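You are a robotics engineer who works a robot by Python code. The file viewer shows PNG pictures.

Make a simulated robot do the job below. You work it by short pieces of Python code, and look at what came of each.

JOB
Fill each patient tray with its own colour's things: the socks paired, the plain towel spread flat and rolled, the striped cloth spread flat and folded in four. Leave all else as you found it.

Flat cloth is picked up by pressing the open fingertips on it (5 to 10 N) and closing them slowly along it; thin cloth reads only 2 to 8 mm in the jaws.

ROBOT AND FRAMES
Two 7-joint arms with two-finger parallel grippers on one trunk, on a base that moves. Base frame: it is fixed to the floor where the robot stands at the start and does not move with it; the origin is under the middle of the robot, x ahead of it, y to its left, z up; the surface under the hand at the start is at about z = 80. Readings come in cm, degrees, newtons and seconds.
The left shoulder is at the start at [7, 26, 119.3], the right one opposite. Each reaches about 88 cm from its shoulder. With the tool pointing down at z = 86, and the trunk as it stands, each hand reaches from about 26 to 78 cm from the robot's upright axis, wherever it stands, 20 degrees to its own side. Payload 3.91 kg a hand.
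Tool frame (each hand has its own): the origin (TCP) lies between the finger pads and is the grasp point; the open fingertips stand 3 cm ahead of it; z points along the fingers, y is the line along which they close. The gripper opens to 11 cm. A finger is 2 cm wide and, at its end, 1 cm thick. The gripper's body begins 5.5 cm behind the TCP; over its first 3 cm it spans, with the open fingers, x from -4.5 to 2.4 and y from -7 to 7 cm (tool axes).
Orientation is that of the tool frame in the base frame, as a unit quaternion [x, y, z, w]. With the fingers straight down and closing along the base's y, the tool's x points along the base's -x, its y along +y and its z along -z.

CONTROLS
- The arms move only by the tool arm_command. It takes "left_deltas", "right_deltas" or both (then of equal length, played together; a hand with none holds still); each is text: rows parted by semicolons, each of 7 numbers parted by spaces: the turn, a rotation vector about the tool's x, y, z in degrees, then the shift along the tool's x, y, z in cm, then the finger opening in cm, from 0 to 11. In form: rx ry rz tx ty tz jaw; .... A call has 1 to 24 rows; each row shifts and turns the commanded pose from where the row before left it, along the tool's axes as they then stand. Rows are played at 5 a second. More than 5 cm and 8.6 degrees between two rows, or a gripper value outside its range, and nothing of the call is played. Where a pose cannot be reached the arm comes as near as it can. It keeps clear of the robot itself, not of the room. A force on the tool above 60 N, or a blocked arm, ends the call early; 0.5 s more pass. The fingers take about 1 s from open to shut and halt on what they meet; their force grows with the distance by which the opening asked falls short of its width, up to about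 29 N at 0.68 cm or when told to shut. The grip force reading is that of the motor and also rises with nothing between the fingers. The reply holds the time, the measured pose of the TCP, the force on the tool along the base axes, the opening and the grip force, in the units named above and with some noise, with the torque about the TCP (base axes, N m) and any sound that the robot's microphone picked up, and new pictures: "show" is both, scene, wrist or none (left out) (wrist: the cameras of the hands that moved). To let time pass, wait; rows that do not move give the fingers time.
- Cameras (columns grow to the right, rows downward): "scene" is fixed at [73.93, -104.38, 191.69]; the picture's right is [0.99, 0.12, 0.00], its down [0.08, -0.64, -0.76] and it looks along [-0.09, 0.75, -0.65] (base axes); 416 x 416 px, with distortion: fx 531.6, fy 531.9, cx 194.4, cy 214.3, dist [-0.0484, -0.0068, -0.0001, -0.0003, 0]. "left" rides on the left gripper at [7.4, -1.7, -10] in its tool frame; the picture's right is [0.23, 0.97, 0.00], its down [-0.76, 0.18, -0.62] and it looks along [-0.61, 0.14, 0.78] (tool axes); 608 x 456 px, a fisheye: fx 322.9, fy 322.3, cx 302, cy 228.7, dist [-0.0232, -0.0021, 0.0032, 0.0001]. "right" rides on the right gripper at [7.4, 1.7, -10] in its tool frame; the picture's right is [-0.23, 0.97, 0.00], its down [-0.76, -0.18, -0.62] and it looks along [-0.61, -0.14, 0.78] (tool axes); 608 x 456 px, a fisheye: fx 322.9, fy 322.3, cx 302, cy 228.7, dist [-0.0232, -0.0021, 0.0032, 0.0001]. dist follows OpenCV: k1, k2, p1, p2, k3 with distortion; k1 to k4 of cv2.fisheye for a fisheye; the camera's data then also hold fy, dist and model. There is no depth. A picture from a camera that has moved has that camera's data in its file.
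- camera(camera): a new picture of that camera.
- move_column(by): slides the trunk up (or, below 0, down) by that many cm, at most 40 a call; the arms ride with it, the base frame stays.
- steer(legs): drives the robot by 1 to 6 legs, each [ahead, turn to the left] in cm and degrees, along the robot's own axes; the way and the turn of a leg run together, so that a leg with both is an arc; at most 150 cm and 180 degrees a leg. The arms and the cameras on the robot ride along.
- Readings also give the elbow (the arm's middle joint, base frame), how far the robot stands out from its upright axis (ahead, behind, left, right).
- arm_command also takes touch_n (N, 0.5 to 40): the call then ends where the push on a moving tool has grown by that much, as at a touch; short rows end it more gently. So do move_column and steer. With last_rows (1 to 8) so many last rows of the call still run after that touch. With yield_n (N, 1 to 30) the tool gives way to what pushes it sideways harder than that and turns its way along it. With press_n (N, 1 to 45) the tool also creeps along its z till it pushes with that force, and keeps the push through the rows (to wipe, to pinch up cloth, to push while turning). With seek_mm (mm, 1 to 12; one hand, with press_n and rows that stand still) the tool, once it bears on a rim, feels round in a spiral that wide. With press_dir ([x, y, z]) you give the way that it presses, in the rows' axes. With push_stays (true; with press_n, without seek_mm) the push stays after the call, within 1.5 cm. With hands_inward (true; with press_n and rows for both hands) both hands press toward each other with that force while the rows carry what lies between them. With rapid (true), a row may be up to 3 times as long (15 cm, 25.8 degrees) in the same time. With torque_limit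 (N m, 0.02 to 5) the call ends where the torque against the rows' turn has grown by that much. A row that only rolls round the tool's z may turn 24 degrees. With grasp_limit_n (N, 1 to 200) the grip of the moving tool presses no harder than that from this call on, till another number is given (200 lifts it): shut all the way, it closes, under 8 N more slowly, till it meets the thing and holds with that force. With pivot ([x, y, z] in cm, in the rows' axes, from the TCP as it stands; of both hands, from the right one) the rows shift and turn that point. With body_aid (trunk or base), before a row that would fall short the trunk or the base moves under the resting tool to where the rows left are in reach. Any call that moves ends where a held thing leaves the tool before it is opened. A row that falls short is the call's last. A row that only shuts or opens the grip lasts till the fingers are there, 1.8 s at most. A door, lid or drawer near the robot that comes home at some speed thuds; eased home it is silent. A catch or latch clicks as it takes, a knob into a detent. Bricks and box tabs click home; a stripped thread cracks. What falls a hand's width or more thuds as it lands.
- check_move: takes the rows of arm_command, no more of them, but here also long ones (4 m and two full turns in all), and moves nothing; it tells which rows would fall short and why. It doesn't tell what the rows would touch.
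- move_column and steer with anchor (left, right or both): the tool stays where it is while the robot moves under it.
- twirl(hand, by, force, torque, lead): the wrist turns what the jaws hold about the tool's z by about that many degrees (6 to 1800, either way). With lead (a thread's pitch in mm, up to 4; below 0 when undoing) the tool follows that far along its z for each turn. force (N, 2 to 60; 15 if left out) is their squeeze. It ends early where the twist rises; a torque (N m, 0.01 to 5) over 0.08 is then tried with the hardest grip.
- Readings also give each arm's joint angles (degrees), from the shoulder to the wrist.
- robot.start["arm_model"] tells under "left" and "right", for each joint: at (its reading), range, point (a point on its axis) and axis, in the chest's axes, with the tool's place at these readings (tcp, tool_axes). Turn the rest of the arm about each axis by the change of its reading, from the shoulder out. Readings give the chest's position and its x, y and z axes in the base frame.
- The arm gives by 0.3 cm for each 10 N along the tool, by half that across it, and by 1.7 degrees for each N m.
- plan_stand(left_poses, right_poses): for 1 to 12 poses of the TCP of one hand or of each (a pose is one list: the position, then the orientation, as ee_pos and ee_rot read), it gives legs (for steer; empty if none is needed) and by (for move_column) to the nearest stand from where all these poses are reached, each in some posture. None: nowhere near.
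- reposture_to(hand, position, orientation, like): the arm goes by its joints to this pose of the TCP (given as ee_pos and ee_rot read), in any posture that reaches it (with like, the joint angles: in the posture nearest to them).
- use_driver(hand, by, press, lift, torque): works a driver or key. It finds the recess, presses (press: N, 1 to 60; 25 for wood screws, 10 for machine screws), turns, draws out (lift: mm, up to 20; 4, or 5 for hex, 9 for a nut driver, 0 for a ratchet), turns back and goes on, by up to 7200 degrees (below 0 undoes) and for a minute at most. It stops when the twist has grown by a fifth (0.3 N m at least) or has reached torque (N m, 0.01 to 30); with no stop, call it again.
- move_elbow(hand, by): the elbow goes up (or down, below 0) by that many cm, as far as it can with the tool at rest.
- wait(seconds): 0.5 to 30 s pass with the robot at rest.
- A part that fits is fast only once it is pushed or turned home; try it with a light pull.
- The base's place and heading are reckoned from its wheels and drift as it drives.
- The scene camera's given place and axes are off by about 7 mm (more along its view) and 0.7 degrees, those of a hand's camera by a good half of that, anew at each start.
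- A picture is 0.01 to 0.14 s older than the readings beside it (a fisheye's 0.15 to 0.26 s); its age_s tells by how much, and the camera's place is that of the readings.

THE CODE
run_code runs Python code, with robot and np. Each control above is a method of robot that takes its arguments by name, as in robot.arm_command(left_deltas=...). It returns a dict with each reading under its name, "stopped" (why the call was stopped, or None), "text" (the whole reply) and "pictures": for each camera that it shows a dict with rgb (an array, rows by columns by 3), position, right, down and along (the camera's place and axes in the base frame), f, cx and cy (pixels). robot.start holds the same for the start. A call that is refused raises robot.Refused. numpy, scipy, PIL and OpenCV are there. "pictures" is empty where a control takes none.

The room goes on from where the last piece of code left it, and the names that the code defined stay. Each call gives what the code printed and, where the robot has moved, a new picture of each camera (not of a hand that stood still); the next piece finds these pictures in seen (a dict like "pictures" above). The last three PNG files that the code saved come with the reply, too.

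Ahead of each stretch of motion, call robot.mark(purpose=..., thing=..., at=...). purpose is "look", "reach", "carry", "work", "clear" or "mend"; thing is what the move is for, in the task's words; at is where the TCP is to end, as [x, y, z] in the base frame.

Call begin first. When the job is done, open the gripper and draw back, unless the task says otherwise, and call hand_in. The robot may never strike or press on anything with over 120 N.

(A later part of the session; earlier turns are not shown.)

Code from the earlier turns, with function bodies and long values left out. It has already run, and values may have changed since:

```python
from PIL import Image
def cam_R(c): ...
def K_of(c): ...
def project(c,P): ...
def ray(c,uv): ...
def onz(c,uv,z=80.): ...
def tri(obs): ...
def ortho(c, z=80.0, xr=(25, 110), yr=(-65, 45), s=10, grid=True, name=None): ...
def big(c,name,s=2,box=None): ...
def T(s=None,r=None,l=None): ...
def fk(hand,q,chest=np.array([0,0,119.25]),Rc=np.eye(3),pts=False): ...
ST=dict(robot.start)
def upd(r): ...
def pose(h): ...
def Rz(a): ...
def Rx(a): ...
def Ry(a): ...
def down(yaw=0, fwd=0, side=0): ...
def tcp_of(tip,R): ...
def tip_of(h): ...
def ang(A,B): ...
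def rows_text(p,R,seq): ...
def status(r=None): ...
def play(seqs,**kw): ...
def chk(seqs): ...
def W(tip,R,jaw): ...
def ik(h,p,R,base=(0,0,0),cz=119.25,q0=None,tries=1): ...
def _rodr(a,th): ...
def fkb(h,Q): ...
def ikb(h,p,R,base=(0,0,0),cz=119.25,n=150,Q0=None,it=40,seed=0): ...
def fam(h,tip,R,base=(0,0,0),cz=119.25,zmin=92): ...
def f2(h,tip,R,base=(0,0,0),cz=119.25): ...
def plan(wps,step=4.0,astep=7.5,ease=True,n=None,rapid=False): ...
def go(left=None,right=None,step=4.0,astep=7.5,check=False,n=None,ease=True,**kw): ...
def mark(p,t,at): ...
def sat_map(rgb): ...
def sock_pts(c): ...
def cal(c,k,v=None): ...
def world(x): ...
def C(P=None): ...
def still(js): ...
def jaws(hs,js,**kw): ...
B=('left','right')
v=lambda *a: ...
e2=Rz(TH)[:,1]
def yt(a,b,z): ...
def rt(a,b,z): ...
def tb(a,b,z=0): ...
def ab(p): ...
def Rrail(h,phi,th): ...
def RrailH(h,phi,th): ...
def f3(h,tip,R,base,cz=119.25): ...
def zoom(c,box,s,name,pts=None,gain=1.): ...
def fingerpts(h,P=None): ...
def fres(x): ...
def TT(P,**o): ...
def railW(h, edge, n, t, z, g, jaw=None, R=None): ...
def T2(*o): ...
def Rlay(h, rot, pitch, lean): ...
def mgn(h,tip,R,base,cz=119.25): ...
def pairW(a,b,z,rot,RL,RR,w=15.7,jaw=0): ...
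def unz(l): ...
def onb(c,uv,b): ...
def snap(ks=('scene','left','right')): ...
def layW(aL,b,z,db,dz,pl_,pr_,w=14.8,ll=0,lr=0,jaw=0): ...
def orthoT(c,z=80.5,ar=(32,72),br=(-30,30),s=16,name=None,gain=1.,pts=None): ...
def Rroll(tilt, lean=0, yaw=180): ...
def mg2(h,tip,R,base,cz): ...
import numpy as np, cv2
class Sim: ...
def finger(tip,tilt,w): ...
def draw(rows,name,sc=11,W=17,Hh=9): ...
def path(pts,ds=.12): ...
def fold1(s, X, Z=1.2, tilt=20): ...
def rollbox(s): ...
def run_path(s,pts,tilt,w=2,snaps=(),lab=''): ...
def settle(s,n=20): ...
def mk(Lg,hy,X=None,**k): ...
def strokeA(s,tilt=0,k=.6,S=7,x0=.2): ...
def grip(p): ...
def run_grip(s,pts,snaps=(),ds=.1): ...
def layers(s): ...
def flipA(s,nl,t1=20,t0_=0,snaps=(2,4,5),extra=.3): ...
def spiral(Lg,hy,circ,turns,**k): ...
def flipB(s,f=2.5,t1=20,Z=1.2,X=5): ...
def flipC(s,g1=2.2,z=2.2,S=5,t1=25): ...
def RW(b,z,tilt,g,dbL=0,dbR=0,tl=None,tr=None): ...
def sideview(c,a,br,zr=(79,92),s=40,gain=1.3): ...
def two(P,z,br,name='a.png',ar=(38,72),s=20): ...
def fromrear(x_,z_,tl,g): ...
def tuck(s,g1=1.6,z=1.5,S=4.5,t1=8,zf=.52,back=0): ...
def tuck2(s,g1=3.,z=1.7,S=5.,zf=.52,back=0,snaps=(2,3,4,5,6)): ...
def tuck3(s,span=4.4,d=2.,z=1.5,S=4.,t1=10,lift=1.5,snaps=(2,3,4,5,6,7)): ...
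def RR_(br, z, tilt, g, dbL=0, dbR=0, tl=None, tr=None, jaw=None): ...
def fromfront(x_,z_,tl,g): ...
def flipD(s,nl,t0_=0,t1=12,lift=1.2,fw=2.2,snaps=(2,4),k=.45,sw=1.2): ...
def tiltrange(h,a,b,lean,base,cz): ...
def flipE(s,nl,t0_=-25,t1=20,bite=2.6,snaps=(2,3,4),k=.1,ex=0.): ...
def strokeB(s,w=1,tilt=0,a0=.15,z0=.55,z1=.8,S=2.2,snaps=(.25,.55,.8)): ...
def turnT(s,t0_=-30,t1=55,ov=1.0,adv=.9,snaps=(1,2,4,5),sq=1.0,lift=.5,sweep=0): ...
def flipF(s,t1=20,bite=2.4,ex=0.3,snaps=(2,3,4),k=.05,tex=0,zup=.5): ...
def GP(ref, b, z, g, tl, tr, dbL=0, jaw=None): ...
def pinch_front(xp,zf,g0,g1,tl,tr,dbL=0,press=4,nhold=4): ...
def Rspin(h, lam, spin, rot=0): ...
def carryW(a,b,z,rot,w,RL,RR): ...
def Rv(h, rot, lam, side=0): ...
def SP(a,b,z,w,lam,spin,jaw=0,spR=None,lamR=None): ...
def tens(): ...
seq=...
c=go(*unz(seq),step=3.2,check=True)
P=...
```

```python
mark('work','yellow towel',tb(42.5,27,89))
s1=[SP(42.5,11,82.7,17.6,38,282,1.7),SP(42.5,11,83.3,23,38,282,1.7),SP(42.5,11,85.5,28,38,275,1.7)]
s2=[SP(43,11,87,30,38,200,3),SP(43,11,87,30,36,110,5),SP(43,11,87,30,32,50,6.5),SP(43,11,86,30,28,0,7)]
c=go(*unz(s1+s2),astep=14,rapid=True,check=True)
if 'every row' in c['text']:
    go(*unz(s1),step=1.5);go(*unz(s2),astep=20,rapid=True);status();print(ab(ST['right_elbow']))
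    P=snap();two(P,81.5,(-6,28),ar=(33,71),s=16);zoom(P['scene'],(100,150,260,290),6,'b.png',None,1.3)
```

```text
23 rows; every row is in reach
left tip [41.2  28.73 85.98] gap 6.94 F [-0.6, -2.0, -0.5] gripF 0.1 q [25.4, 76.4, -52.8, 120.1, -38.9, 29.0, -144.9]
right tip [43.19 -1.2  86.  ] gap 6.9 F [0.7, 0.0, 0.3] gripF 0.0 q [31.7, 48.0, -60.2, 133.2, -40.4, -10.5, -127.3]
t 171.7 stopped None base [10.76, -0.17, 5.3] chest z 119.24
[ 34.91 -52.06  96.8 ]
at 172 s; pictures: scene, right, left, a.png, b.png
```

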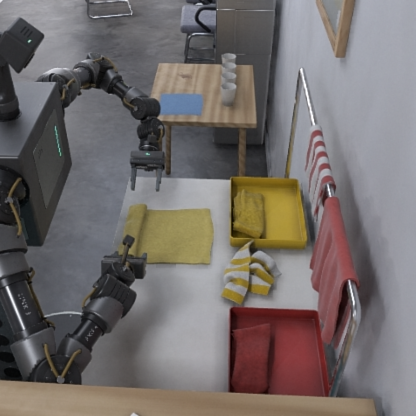

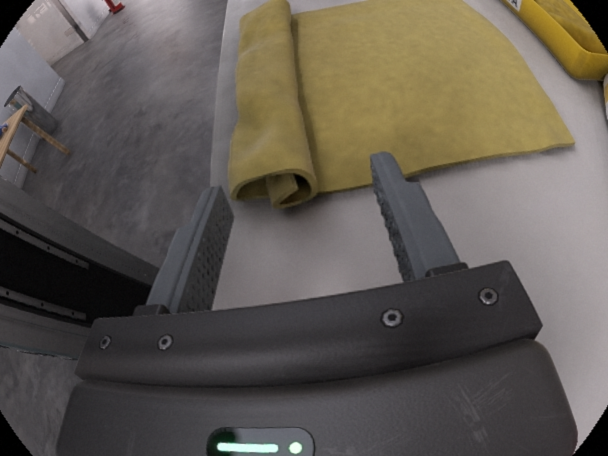

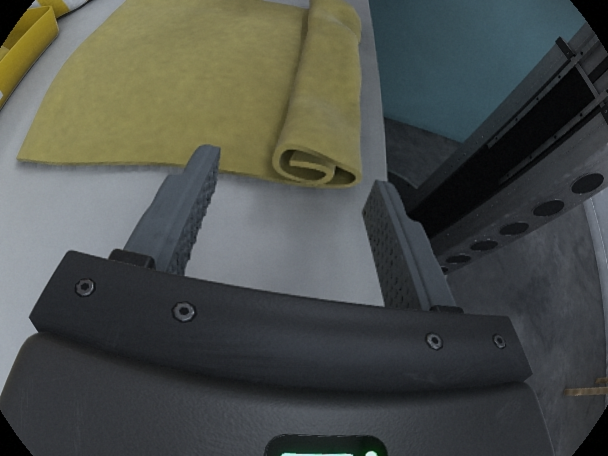

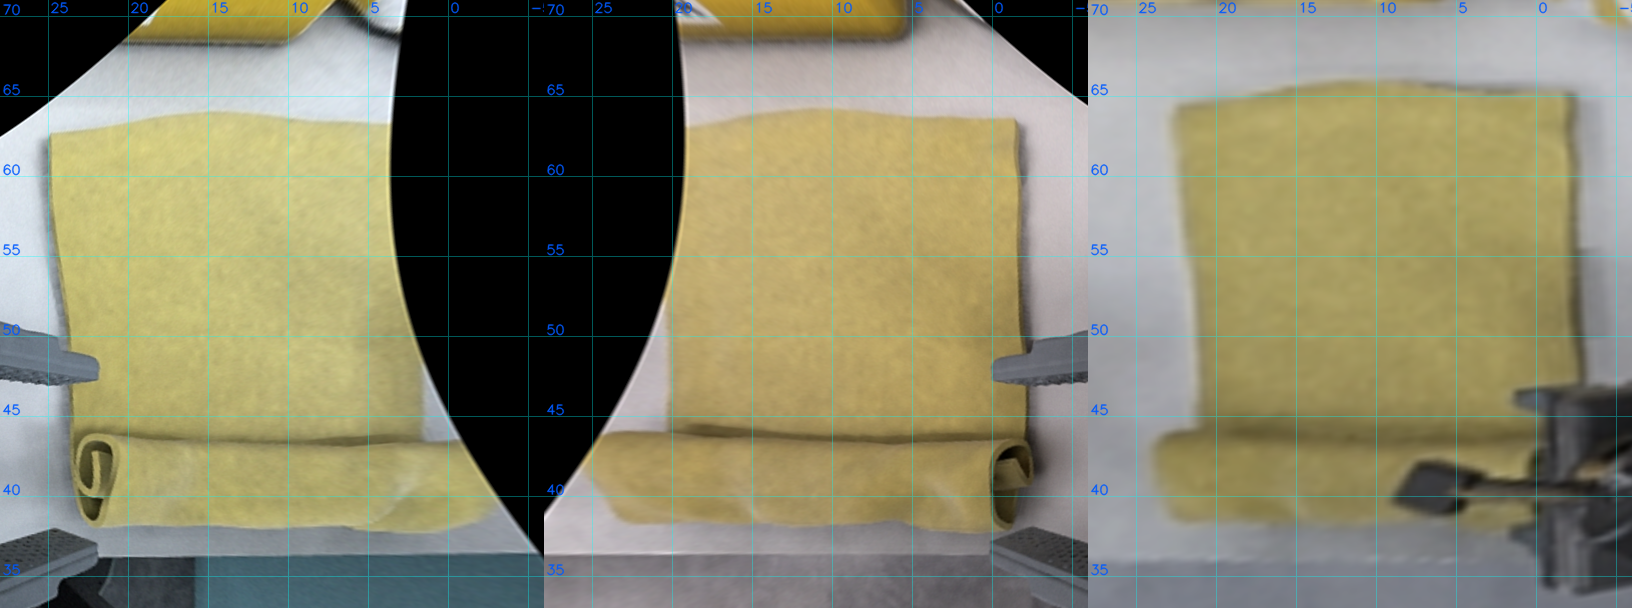

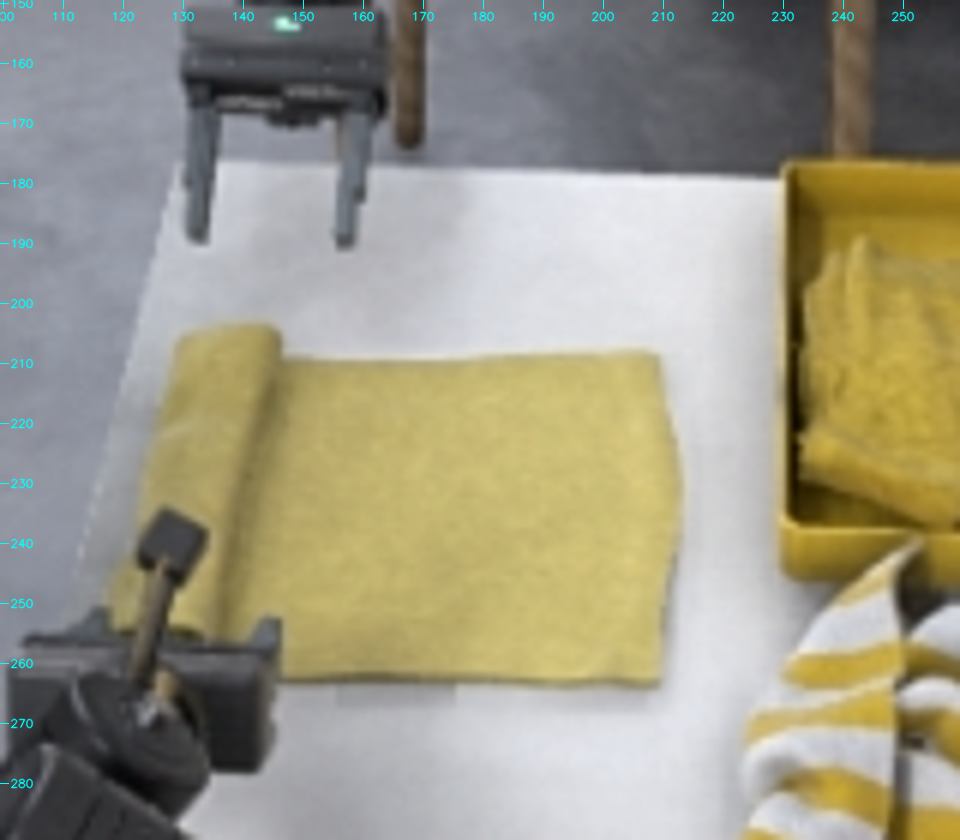

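```python
zoom(P['left'],(250,120,390,210),7,'a.png',None,1.6);zoom(P['right'],(200,140,340,230),7,'b.png',None,1.3)
print(ab(onz(P['left'],[(273,165),(361,180)],81.4)),ab(onz(P['right'],[(230,192),(316,185)],81.4)))
s=[SP(41.4,10.6,83.2,24,27,-2,7.2),SP(41.3,10.6,81.6,20.0,27,-2,7.2)]
c=go(*unz(s),step=2,check=True)
if 'every row' in c['text']:
    mark('reach','yellow towel',s[-1][0][0]);go(*unz(s),step=2);status()
    mark('work','yellow towel',s[-1][0][0]);jaws(B,[3.5,0],grasp_limit_n=12);status()
```

```text
[[43.77 22.42 81.4 ]
 [38.02 22.17 81.4 ]] [[37.82 -0.57 81.4 ]
 [43.51 -1.45 81.4 ]]
5 rows; every row is in reach
left tip [39.99 23.25 81.59] gap 7.24 F [-0.5, -1.8, -0.5] gripF 0.2 q [21.1, 68.8, -55.9, 120.9, -35.7, 19.5, -149.6]
right tip [41.13  3.2  81.63] gap 7.2 F [0.3, 0.0, 0.1] gripF 0.1 q [26.1, 40.1, -63.2, 127.2, -37.6, -15.1, -138.1]
t 173.1 stopped None base [10.76, -0.17, 5.3] chest z 119.24
left tip [39.96 23.18 81.69] gap 1.07 F [-0.2, -2.3, 1.1] gripF 12.0 q [21.1, 68.8, -55.9, 121.1, -35.6, 19.5, -149.6]
right tip [41.07  3.25 81.66] gap 1.21 F [0.1, 0.3, 1.5] gripF 9.8 q [26.0, 40.0, -63.2, 127.3, -37.5, -15.3, -138.3]
t 177.9 stopped None base [10.76, -0.17, 5.3] chest z 119.24
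at 178 s; pictures: scene, right, left, a.png, b.png
```

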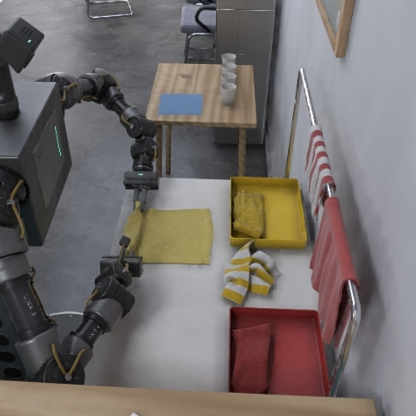

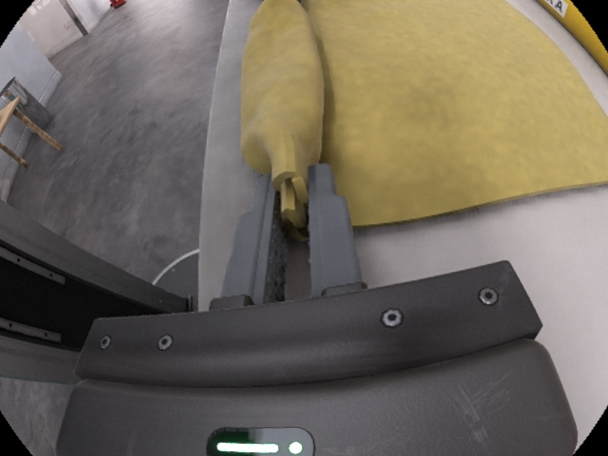

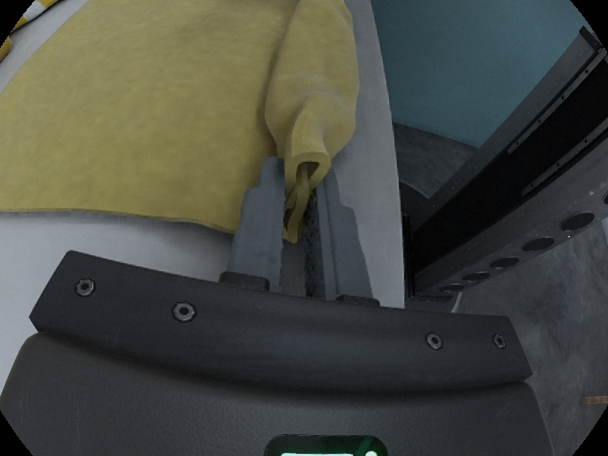

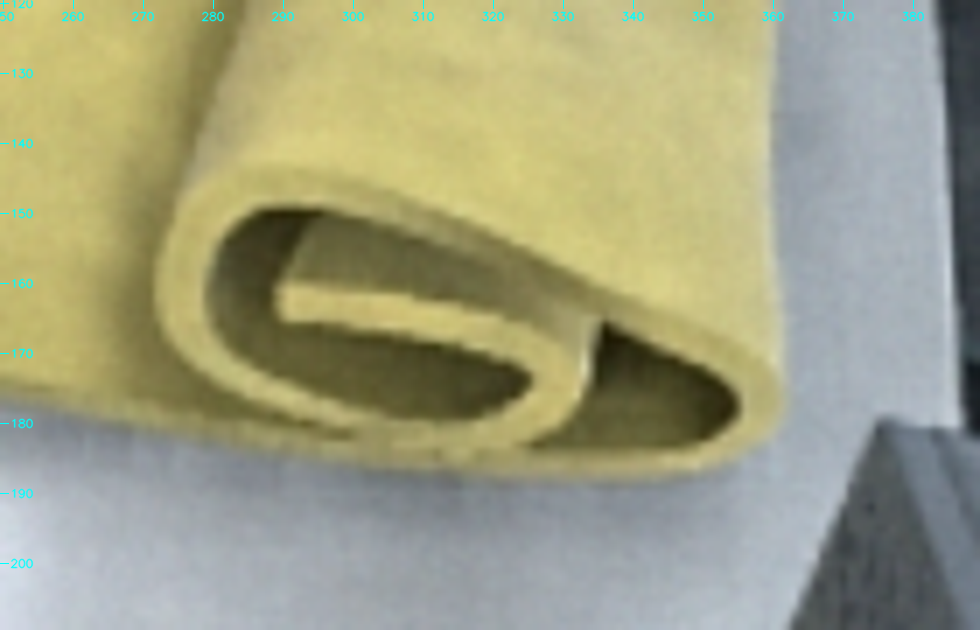

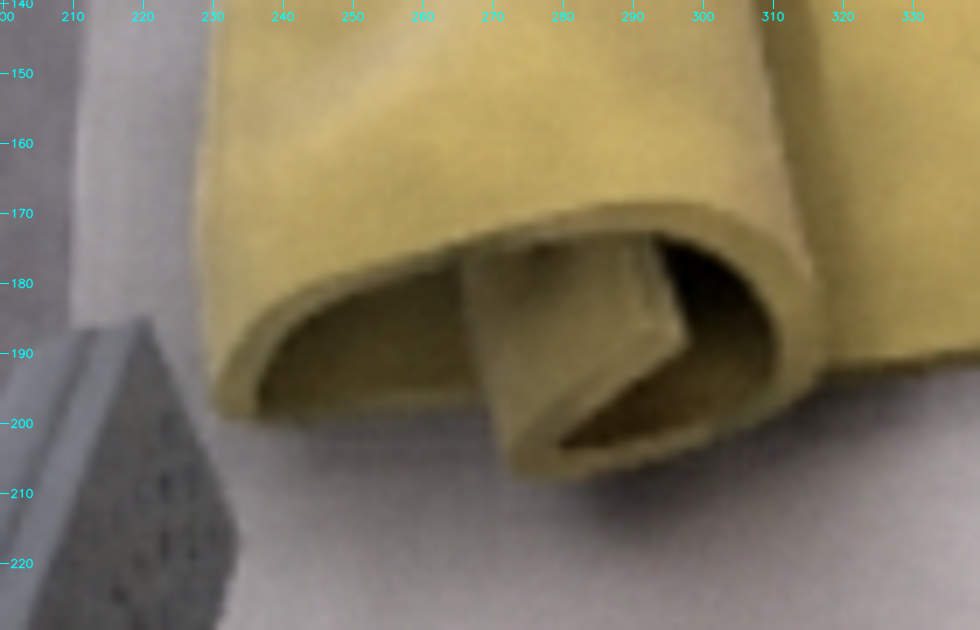

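```python
seq=[SP(43,10.8,85,19.8,24,8),SP(48,11,90,19.6,17,60),SP(52,11,91.5,19.6,15,130),SP(54,11,91.5,19.6,15,200),SP(52,11,88.5,19.6,23,255),SP(48,11,84.8,19.4,34,278),SP(46.3,11,83.3,19.2,37,284)]
c=go(*unz(seq),step=2.5,astep=14,rapid=True,check=True)
if 'every row' in c['text']:
    mark('work','yellow towel',seq[-1][0][0]);go(*unz(seq),step=2.5,astep=14,rapid=True);print(tens(),ab(ST['right_elbow']));status()
    P=snap();zoom(P['scene'],(100,150,260,290),6,'a.png',None,1.3);
```

```text
24 rows; every row is in reach
1.0 [ 38.65 -42.28  91.4 ]
left tip [44.84 23.57 83.22] gap 1.01 F [-0.1, -1.9, -0.5] gripF 10.4 q [21.6, 58.0, -33.8, 120.9, -62.9, 10.2, 144.6]
right tip [46.13  4.34 83.22] gap 0.94 F [0.4, 0.2, 0.0] gripF 9.4 q [32.0, 29.6, -50.0, 124.9, -64.5, -20.9, 163.5]
t 185.9 stopped None base [10.76, -0.17, 5.3] chest z 119.26
at 188 s; pictures: scene, right, left, a.png
```

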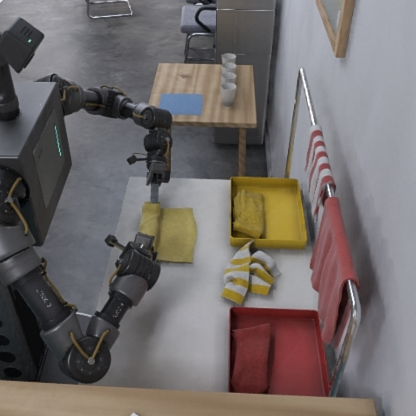

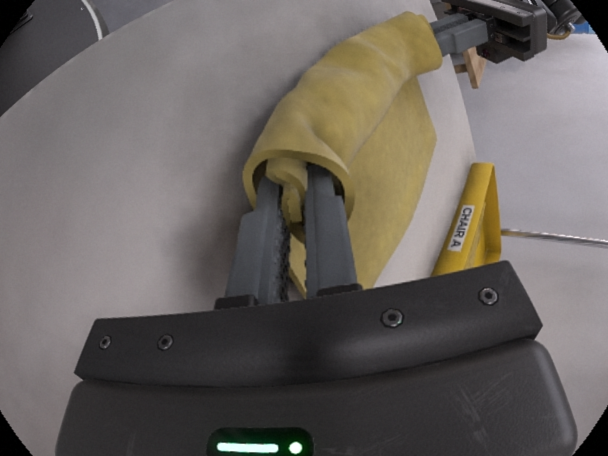

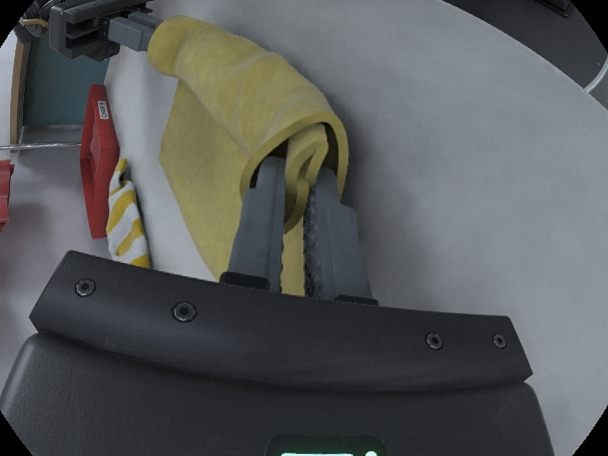

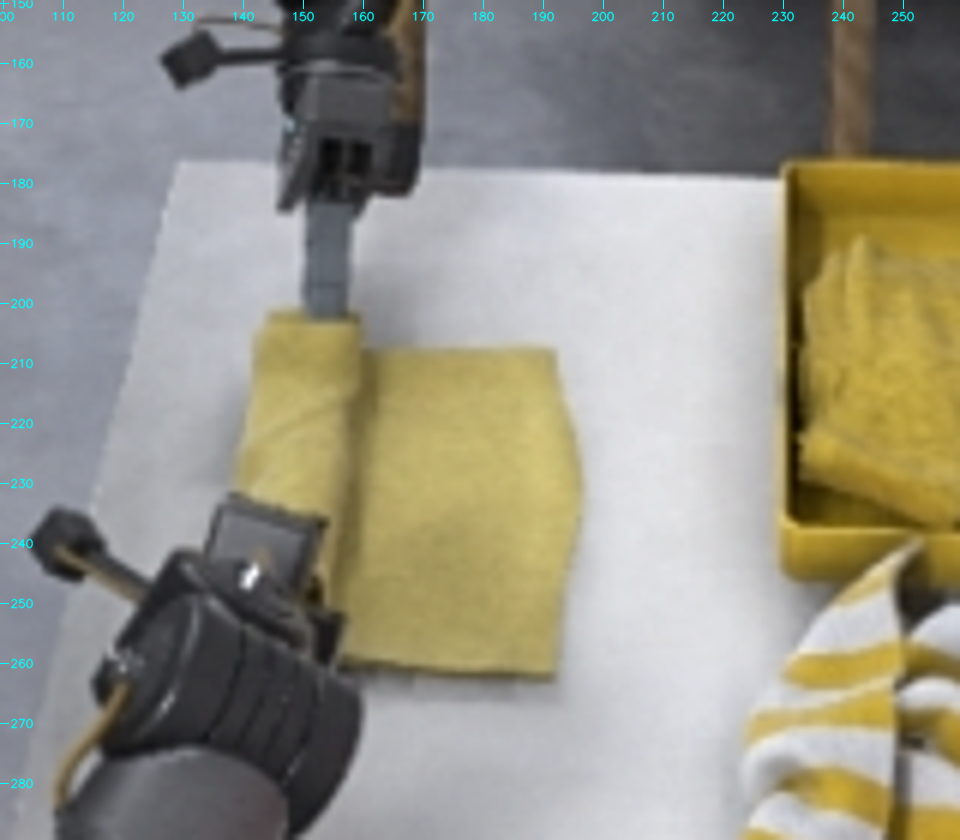

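```python
def letgo_unwind(a,b,w,z,spin,lam=37,j=2.0,jnext=7.2):
    s1=[SP(a,b,z-.4,w+.5,lam,spin,j),SP(a,b,z+.2,w+5.5,lam,spin,j),SP(a,b,z+2.3,w+9.5,lam,spin-8,j)]
    s2=[SP(a,b,87,29,38,200,3),SP(a,b,87,29,36,110,5),SP(a,b,86.5,29,32,50,6.5),SP(a,b,85.5,29,28,0,jnext)]
    c=go(*unz(s1+s2),astep=14,rapid=True,check=True)
    if 'every row' in c['text']:
        go(*unz(s1),step=1.5);go(*unz(s2),astep=20,rapid=True);status();print(ab(ST['right_elbow']))
mark('work','yellow towel',tb(46,27,89))
letgo_unwind(46.3,11,19.2,83.3,284)
P=snap();two(P,81.5,(-6,28),ar=(33,71),s=16);zoom(P['left'],(230,100,390,230),6,'b.png',None,1.6);zoom(P['right'],(200,110,360,240),6,'c.png',None,1.3);
```

```text
23 rows; every row is in reach
left tip [44.56 28.39 85.53] gap 7.11 F [-0.4, -1.9, -0.6] gripF 0.1 q [22.8, 69.0, -41.7, 114.8, -49.5, 28.4, -146.0]
right tip [46.45 -0.44 85.53] gap 7.23 F [0.4, 0.1, 0.3] gripF 0.1 q [26.0, 40.5, -44.6, 126.8, -54.5, -7.0, -128.9]
t 194.2 stopped None base [10.76, -0.17, 5.3] chest z 119.26
[ 34.33 -48.62  93.1 ]
at 194 s; pictures: scene, right, left, a.png, b.png, c.png
```

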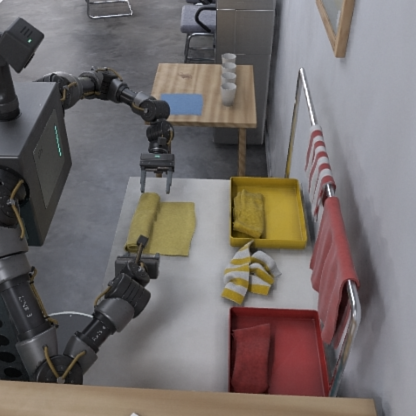

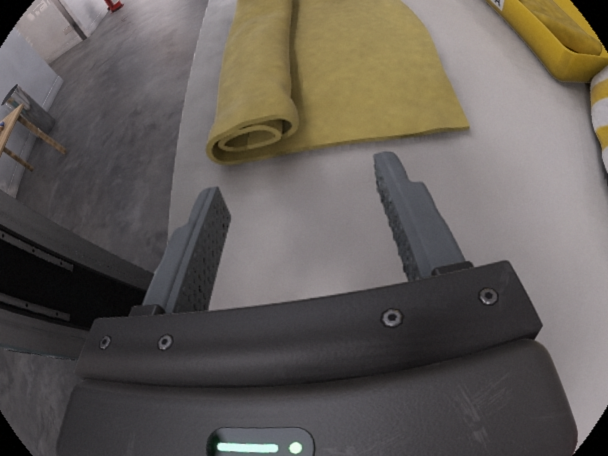

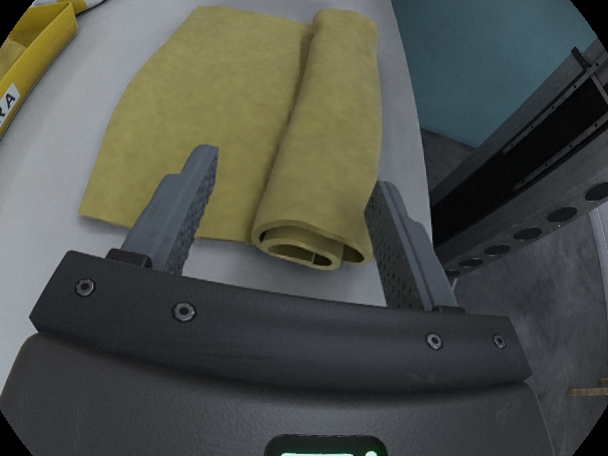

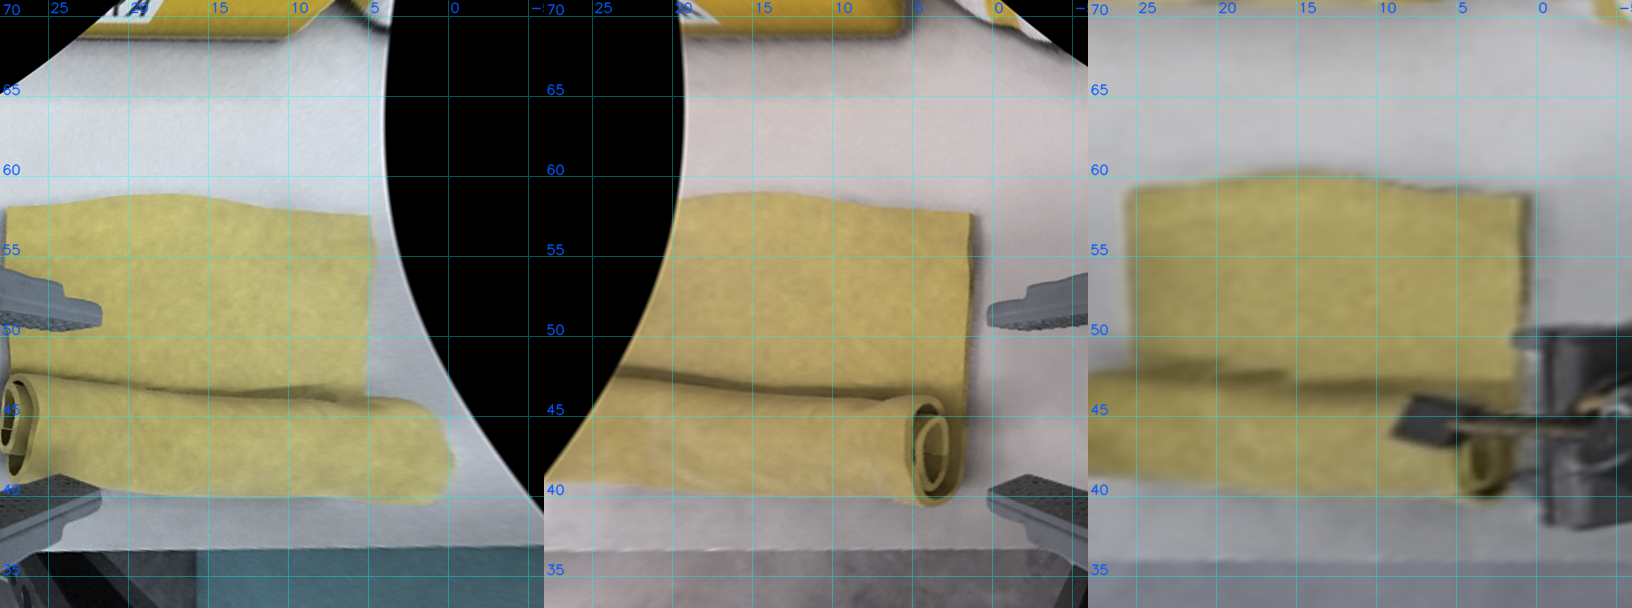

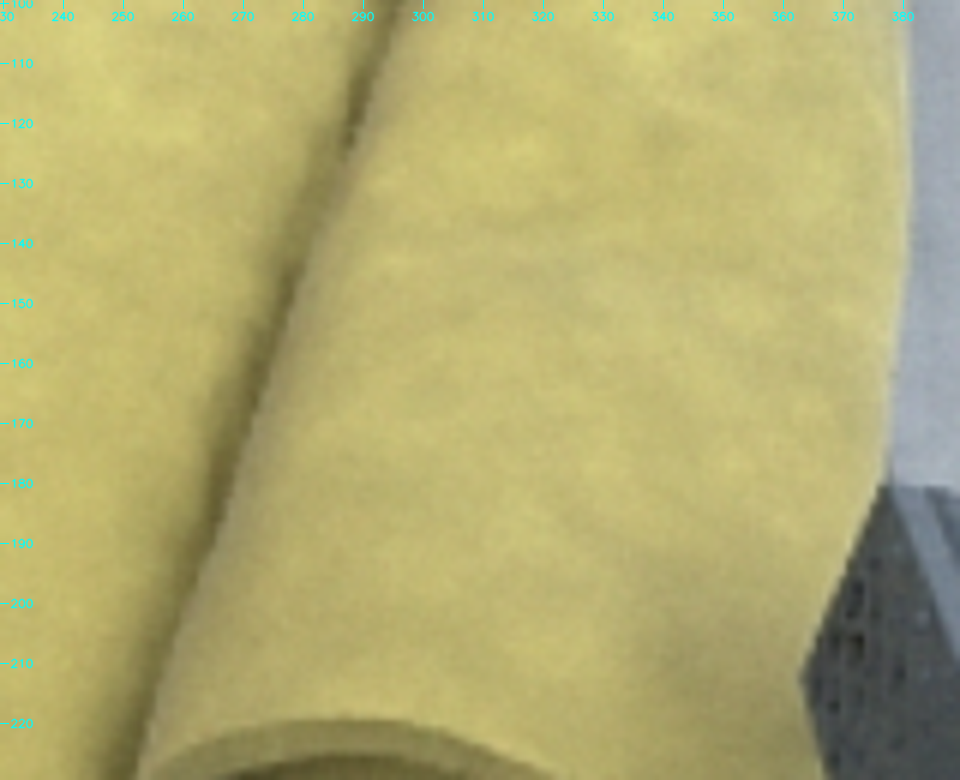

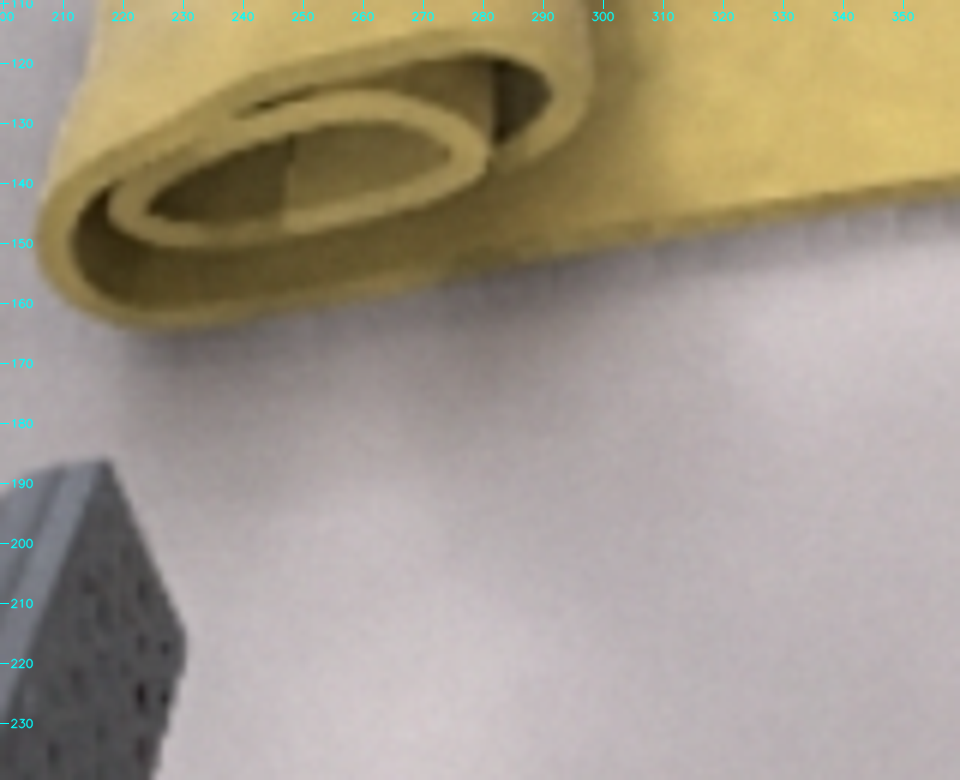

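```python
def SQ(a,b,z,w,lam,spin,jaw=0,rot=0):
    u=Rz(rot)@e2*w/2;c=tb(a,b,z)
    return W(c+u,Rspin('left',lam,spin,rot),jaw),W(c-u,Rspin('right',lam,spin,rot),jaw)
print(ab(onz(P['left'],[(252,238),(372,258)],81.4)),ab(onz(P['right'],[(206,152),(299,122)],81.4)))
s=[SQ(43.8,14.9,84.3,25,27,-2,8.4,-4.3),SQ(43.7,14.9,81.6,19.8,27,-2,8.4,-4.3)]
c=go(*unz(s),step=2,check=True)
if 'every row' in c['text']:
    mark('reach','yellow towel',s[-1][0][0]);go(*unz(s),step=2)
    mark('work','yellow towel',s[-1][0][0]);jaws(B,[0,0]);status()
```

```text
[[47.57 27.02 81.4 ]
 [40.71 27.   81.4 ]] [[39.32  3.53 81.4 ]
 [46.32  4.19 81.4 ]]
7 rows; every row is in reach
left tip [42.68 27.58 81.67] gap 1.69 F [-1.0, -2.2, 0.5] gripF 9.9 q [21.8, 65.7, -45.8, 109.8, -51.5, 30.0, -157.0]
right tip [42.48  7.81 81.6 ] gap 1.43 F [0.1, 0.7, 0.8] gripF 10.4 q [17.6, 27.9, -49.9, 124.3, -48.0, -24.0, -138.5]
t 200.4 stopped None base [10.76, -0.17, 5.3] chest z 119.26
at 200 s; pictures: scene, right, left
```

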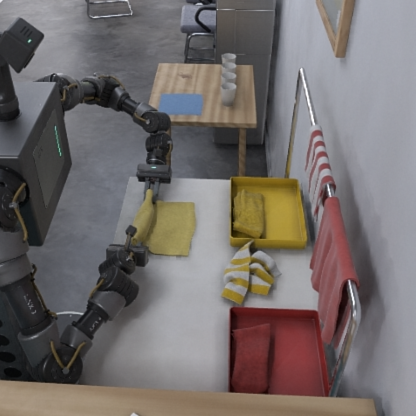

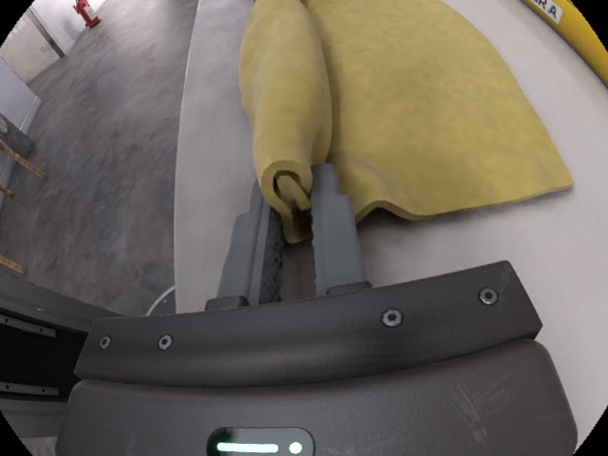

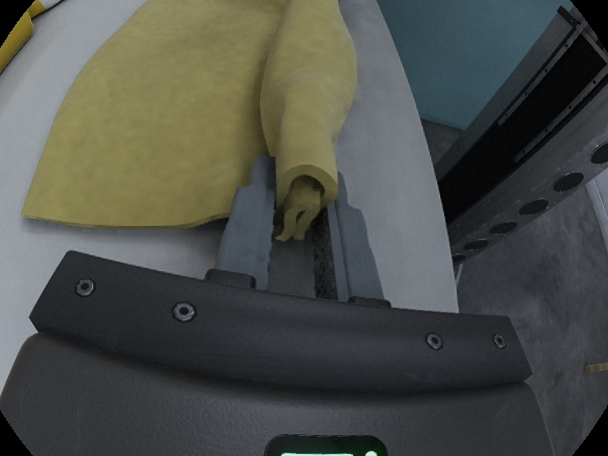

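```python
print(ab(ST['right_elbow']),ab(ST['left_elbow']))
for cz in(119.3,127,133):
  for a_,bc,z_,lam in((50,14,83,37),(56,14,92,15)):
    o=''
    for h,s in(('right',-1),('left',1)):
        R=Rspin(h,lam,0);Q,mg,E=ikb(h,tcp_of(tb(a_,bc+s*9.7,z_),R),R,(10.76,-.17,5.3),cz,n=300)
        sel=(Q[:,2]<5)&(np.abs(Q[:,5])<100)&(Q[:,0]>-40)
        Es=ab(E[sel]);k=np.argmin(Es[:,2]);k2=np.argmin(abs(Q[sel][:,4]+50));o+=f' {h} low {np.round(Es[k]).tolist()} J7 {Q[sel][k,6]:.0f} mid {np.round(Es[k2]).tolist()} J7 {Q[sel][k2,6]:.0f};'
    print(cz,a_,z_,o)
```

```text
[ 31.29 -41.41  86.9 ] [ 24.6   59.64 103.7 ]
119.3 50 83  right low [37.0, -34.0, 87.0] J7 -127 mid [44.0, -41.0, 95.0] J7 -121; left low [28.0, 53.0, 96.0] J7 -149 mid [30.0, 59.0, 107.0] J7 -142;
119.3 56 92  right low [38.0, -31.0, 87.0] J7 -138 mid [41.0, -42.0, 93.0] J7 -130; left low [32.0, 52.0, 97.0] J7 -155 mid [31.0, 58.0, 105.0] J7 -144;
127 50 83  right low [32.0, -31.0, 92.0] J7 -149 mid [40.0, -40.0, 99.0] J7 -137; left low [27.0, 51.0, 100.0] J7 -164 mid [29.0, 57.0, 109.0] J7 -154;
127 56 92  right low [34.0, -29.0, 93.0] J7 -156 mid [39.0, -40.0, 98.0] J7 -144; left low [32.0, 51.0, 103.0] J7 -170 mid [32.0, 56.0, 110.0] J7 -155;
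133 50 83  right low [28.0, -27.0, 96.0] J7 -168 mid [36.0, -38.0, 101.0] J7 -152; left low [28.0, 51.0, 107.0] J7 -172 mid [30.0, 55.0, 113.0] J7 -161;
133 56 92  right low [33.0, -28.0, 98.0] J7 -170 mid [37.0, -38.0, 102.0] J7 -155; left low [33.0, 52.0, 112.0] J7 -172 mid [34.0, 54.0, 114.0] J7 -164;
at 200 s; pictures: none, as the robot has not moved
```

```python
mark('work','yellow towel',tb(50,24,84.5))
upd(robot.move_column(by=8));status()
seq=[SQ(47,14.5,90.5,19.6,19,50,0,-3),SQ(52,14,91.5,19.5,15,130,0,-1),SQ(55,14,91.5,19.5,15,200),SQ(54,14,88.5,19.5,23,262),SQ(51,14,85,19.3,33,294),SQ(49.5,14,83.2,19.2,37,304)]
c=go(*unz(seq),step=2.5,astep=14.5,rapid=True,check=True)
if 'every row' in c['text']:
    go(*unz(seq),step=2.5,astep=14.5,rapid=True);print(tens(),ab(ST['right_elbow']));status()
    P=snap();zoom(P['scene'],(100,150,260,290),6,'a.png',None,1.3);
```

```text
left tip [42.75 27.58 89.58] gap 1.55 F [-0.6, -2.5, -1.1] gripF 10.8 q [22.1, 65.7, -46.2, 109.9, -51.4, 29.8, -156.7]
right tip [42.58  7.79 89.55] gap 1.4 F [0.5, 0.4, 0.0] gripF 10.4 q [17.3, 27.7, -49.4, 124.2, -48.6, -24.0, -138.6]
t 202.0 stopped None base [10.76, -0.17, 5.3] chest z 127.25
23 rows; every row is in reach
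1.6 [ 33.15 -34.31  93.2 ]
left tip [47.87 26.73 83.29] gap 1.36 F [-0.4, -2.5, -0.6] gripF 10.0 q [18.1, 49.6, -29.5, 99.9, -70.7, 10.6, 143.9]
right tip [49.06  7.55 83.27] gap 1.09 F [0.9, 0.8, 0.3] gripF 11.3 q [19.0, 15.7, -34.3, 104.3, -71.7, -25.0, 157.7]
t 207.2 stopped None base [10.76, -0.17, 5.3] chest z 127.29
at 207 s; pictures: scene, right, left, a.png
```

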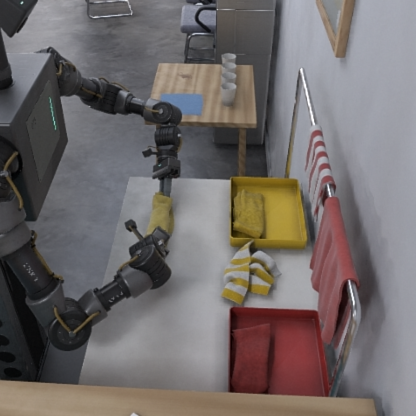

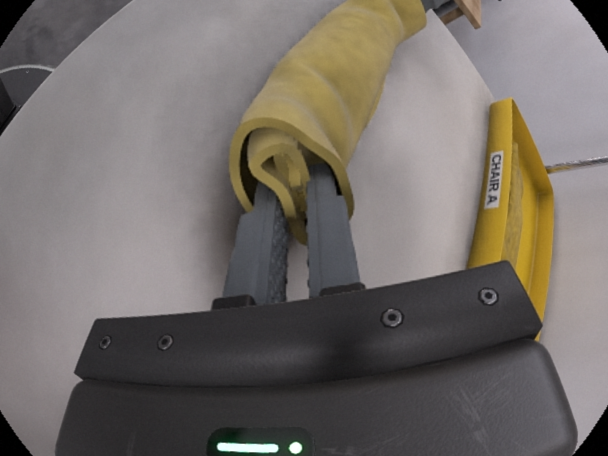

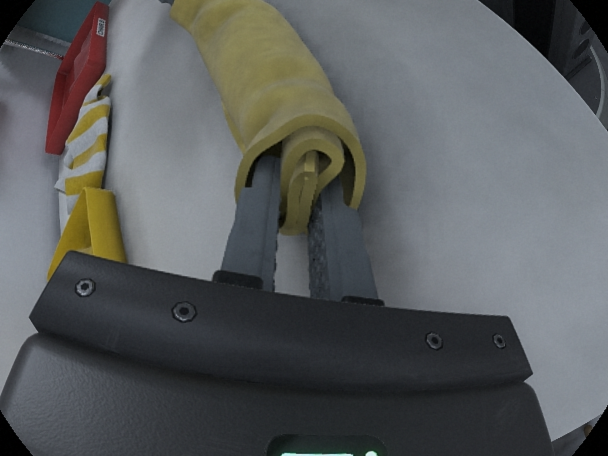

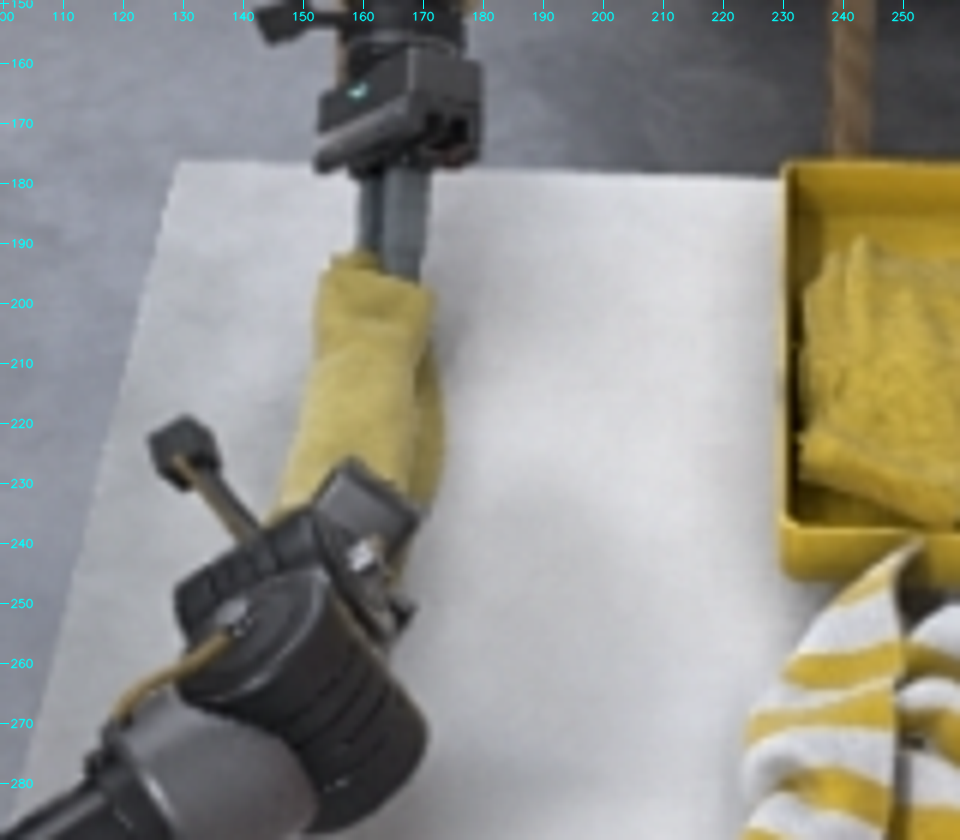

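```python
import inspect
status()
```

```text
left tip [47.87 26.73 83.29] gap 1.36 F [-0.4, -2.5, -0.6] gripF 10.0 q [18.1, 49.6, -29.5, 99.9, -70.7, 10.6, 143.9]
right tip [49.06  7.55 83.27] gap 1.09 F [0.9, 0.8, 0.3] gripF 11.3 q [19.0, 15.7, -34.3, 104.3, -71.7, -25.0, 157.7]
t 207.2 stopped None base [10.76, -0.17, 5.3] chest z 127.29
at 207 s; pictures: none, as the robot has not moved
```

```python
P=snap()
zoom(P['scene'],(60,120,320,380),4,'a.png')
Image.fromarray(np.hstack([P['left']['rgb'],P['right']['rgb']])).save('b.png')
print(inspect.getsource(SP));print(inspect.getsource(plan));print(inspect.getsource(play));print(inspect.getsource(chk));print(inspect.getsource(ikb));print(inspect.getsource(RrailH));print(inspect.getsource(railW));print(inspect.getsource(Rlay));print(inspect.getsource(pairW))
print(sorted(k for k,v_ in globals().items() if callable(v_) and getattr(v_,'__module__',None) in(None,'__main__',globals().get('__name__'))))
```

```text
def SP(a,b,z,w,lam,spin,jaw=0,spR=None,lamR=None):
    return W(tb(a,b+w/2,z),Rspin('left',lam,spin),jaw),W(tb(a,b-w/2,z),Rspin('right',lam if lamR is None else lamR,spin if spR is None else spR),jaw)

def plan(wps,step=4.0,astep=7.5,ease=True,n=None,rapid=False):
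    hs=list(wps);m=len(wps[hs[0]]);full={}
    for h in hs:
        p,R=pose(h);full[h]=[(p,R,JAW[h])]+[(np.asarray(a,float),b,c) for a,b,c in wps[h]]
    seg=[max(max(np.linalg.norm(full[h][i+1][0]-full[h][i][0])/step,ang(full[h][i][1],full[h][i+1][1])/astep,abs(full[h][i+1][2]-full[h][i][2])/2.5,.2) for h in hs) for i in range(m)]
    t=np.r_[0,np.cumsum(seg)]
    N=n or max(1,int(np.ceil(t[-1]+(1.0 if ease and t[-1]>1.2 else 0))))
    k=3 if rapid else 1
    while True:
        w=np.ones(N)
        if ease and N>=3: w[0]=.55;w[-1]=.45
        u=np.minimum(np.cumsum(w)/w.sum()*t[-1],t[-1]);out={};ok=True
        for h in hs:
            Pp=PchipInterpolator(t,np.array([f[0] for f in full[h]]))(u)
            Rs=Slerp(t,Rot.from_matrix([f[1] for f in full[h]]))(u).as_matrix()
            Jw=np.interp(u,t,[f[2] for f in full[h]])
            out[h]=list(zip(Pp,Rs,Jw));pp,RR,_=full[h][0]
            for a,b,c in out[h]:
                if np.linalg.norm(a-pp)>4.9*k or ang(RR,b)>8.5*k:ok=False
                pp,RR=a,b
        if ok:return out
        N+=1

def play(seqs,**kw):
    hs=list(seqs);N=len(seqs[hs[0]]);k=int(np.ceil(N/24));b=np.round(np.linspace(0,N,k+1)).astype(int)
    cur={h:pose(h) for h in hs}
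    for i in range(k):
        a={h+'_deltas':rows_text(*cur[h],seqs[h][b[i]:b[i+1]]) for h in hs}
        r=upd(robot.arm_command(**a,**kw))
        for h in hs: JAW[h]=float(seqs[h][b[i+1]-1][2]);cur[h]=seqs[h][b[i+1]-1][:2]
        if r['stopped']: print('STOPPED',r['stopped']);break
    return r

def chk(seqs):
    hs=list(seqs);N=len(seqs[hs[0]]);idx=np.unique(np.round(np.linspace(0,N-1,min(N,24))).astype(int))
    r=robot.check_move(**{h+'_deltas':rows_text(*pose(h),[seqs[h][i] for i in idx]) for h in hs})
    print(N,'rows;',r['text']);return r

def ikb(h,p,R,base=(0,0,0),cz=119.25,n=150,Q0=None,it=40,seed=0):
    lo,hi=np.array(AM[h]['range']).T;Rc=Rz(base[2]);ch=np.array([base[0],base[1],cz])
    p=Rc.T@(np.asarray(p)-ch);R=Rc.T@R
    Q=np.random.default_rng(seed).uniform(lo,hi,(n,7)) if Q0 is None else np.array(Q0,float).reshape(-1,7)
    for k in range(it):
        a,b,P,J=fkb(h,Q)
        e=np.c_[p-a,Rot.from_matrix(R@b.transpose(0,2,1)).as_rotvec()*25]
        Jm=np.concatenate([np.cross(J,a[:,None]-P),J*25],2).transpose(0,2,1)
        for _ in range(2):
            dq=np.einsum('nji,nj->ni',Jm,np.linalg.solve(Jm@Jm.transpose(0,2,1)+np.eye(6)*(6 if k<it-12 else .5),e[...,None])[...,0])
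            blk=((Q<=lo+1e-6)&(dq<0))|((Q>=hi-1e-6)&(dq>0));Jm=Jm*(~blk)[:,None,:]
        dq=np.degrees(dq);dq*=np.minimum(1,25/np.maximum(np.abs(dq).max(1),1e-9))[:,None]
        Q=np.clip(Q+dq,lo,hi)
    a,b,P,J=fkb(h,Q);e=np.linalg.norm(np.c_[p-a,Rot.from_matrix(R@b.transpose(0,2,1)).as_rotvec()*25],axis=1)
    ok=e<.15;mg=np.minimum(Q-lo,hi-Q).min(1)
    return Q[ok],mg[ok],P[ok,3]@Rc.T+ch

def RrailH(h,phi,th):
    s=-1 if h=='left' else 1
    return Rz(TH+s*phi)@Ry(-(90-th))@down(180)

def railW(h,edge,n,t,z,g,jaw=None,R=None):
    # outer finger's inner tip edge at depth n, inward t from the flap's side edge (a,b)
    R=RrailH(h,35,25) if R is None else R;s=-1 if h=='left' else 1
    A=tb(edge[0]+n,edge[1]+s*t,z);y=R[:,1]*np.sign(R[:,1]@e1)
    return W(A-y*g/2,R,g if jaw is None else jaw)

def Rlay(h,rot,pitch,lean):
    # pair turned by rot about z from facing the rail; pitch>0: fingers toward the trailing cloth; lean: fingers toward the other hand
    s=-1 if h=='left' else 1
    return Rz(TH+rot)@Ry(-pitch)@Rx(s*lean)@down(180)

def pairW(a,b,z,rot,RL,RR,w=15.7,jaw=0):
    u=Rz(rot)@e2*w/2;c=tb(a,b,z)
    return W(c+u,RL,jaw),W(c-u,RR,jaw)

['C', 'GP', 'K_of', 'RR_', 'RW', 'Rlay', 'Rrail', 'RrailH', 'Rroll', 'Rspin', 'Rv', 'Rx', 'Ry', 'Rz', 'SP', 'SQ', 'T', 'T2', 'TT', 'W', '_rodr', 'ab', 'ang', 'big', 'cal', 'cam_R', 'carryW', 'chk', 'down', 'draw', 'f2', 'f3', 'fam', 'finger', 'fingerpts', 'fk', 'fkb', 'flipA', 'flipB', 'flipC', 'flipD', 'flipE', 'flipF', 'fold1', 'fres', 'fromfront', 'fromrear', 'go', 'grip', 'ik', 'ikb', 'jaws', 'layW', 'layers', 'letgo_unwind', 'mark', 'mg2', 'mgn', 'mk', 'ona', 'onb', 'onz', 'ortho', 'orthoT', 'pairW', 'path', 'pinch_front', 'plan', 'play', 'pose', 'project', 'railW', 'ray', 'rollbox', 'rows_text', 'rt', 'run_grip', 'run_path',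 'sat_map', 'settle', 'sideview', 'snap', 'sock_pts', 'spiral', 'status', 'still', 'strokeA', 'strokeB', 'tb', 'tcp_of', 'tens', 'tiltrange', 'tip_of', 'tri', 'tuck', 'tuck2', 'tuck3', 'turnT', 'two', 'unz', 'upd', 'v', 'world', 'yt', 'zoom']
at 207 s; pictures: a.png, b.png
```

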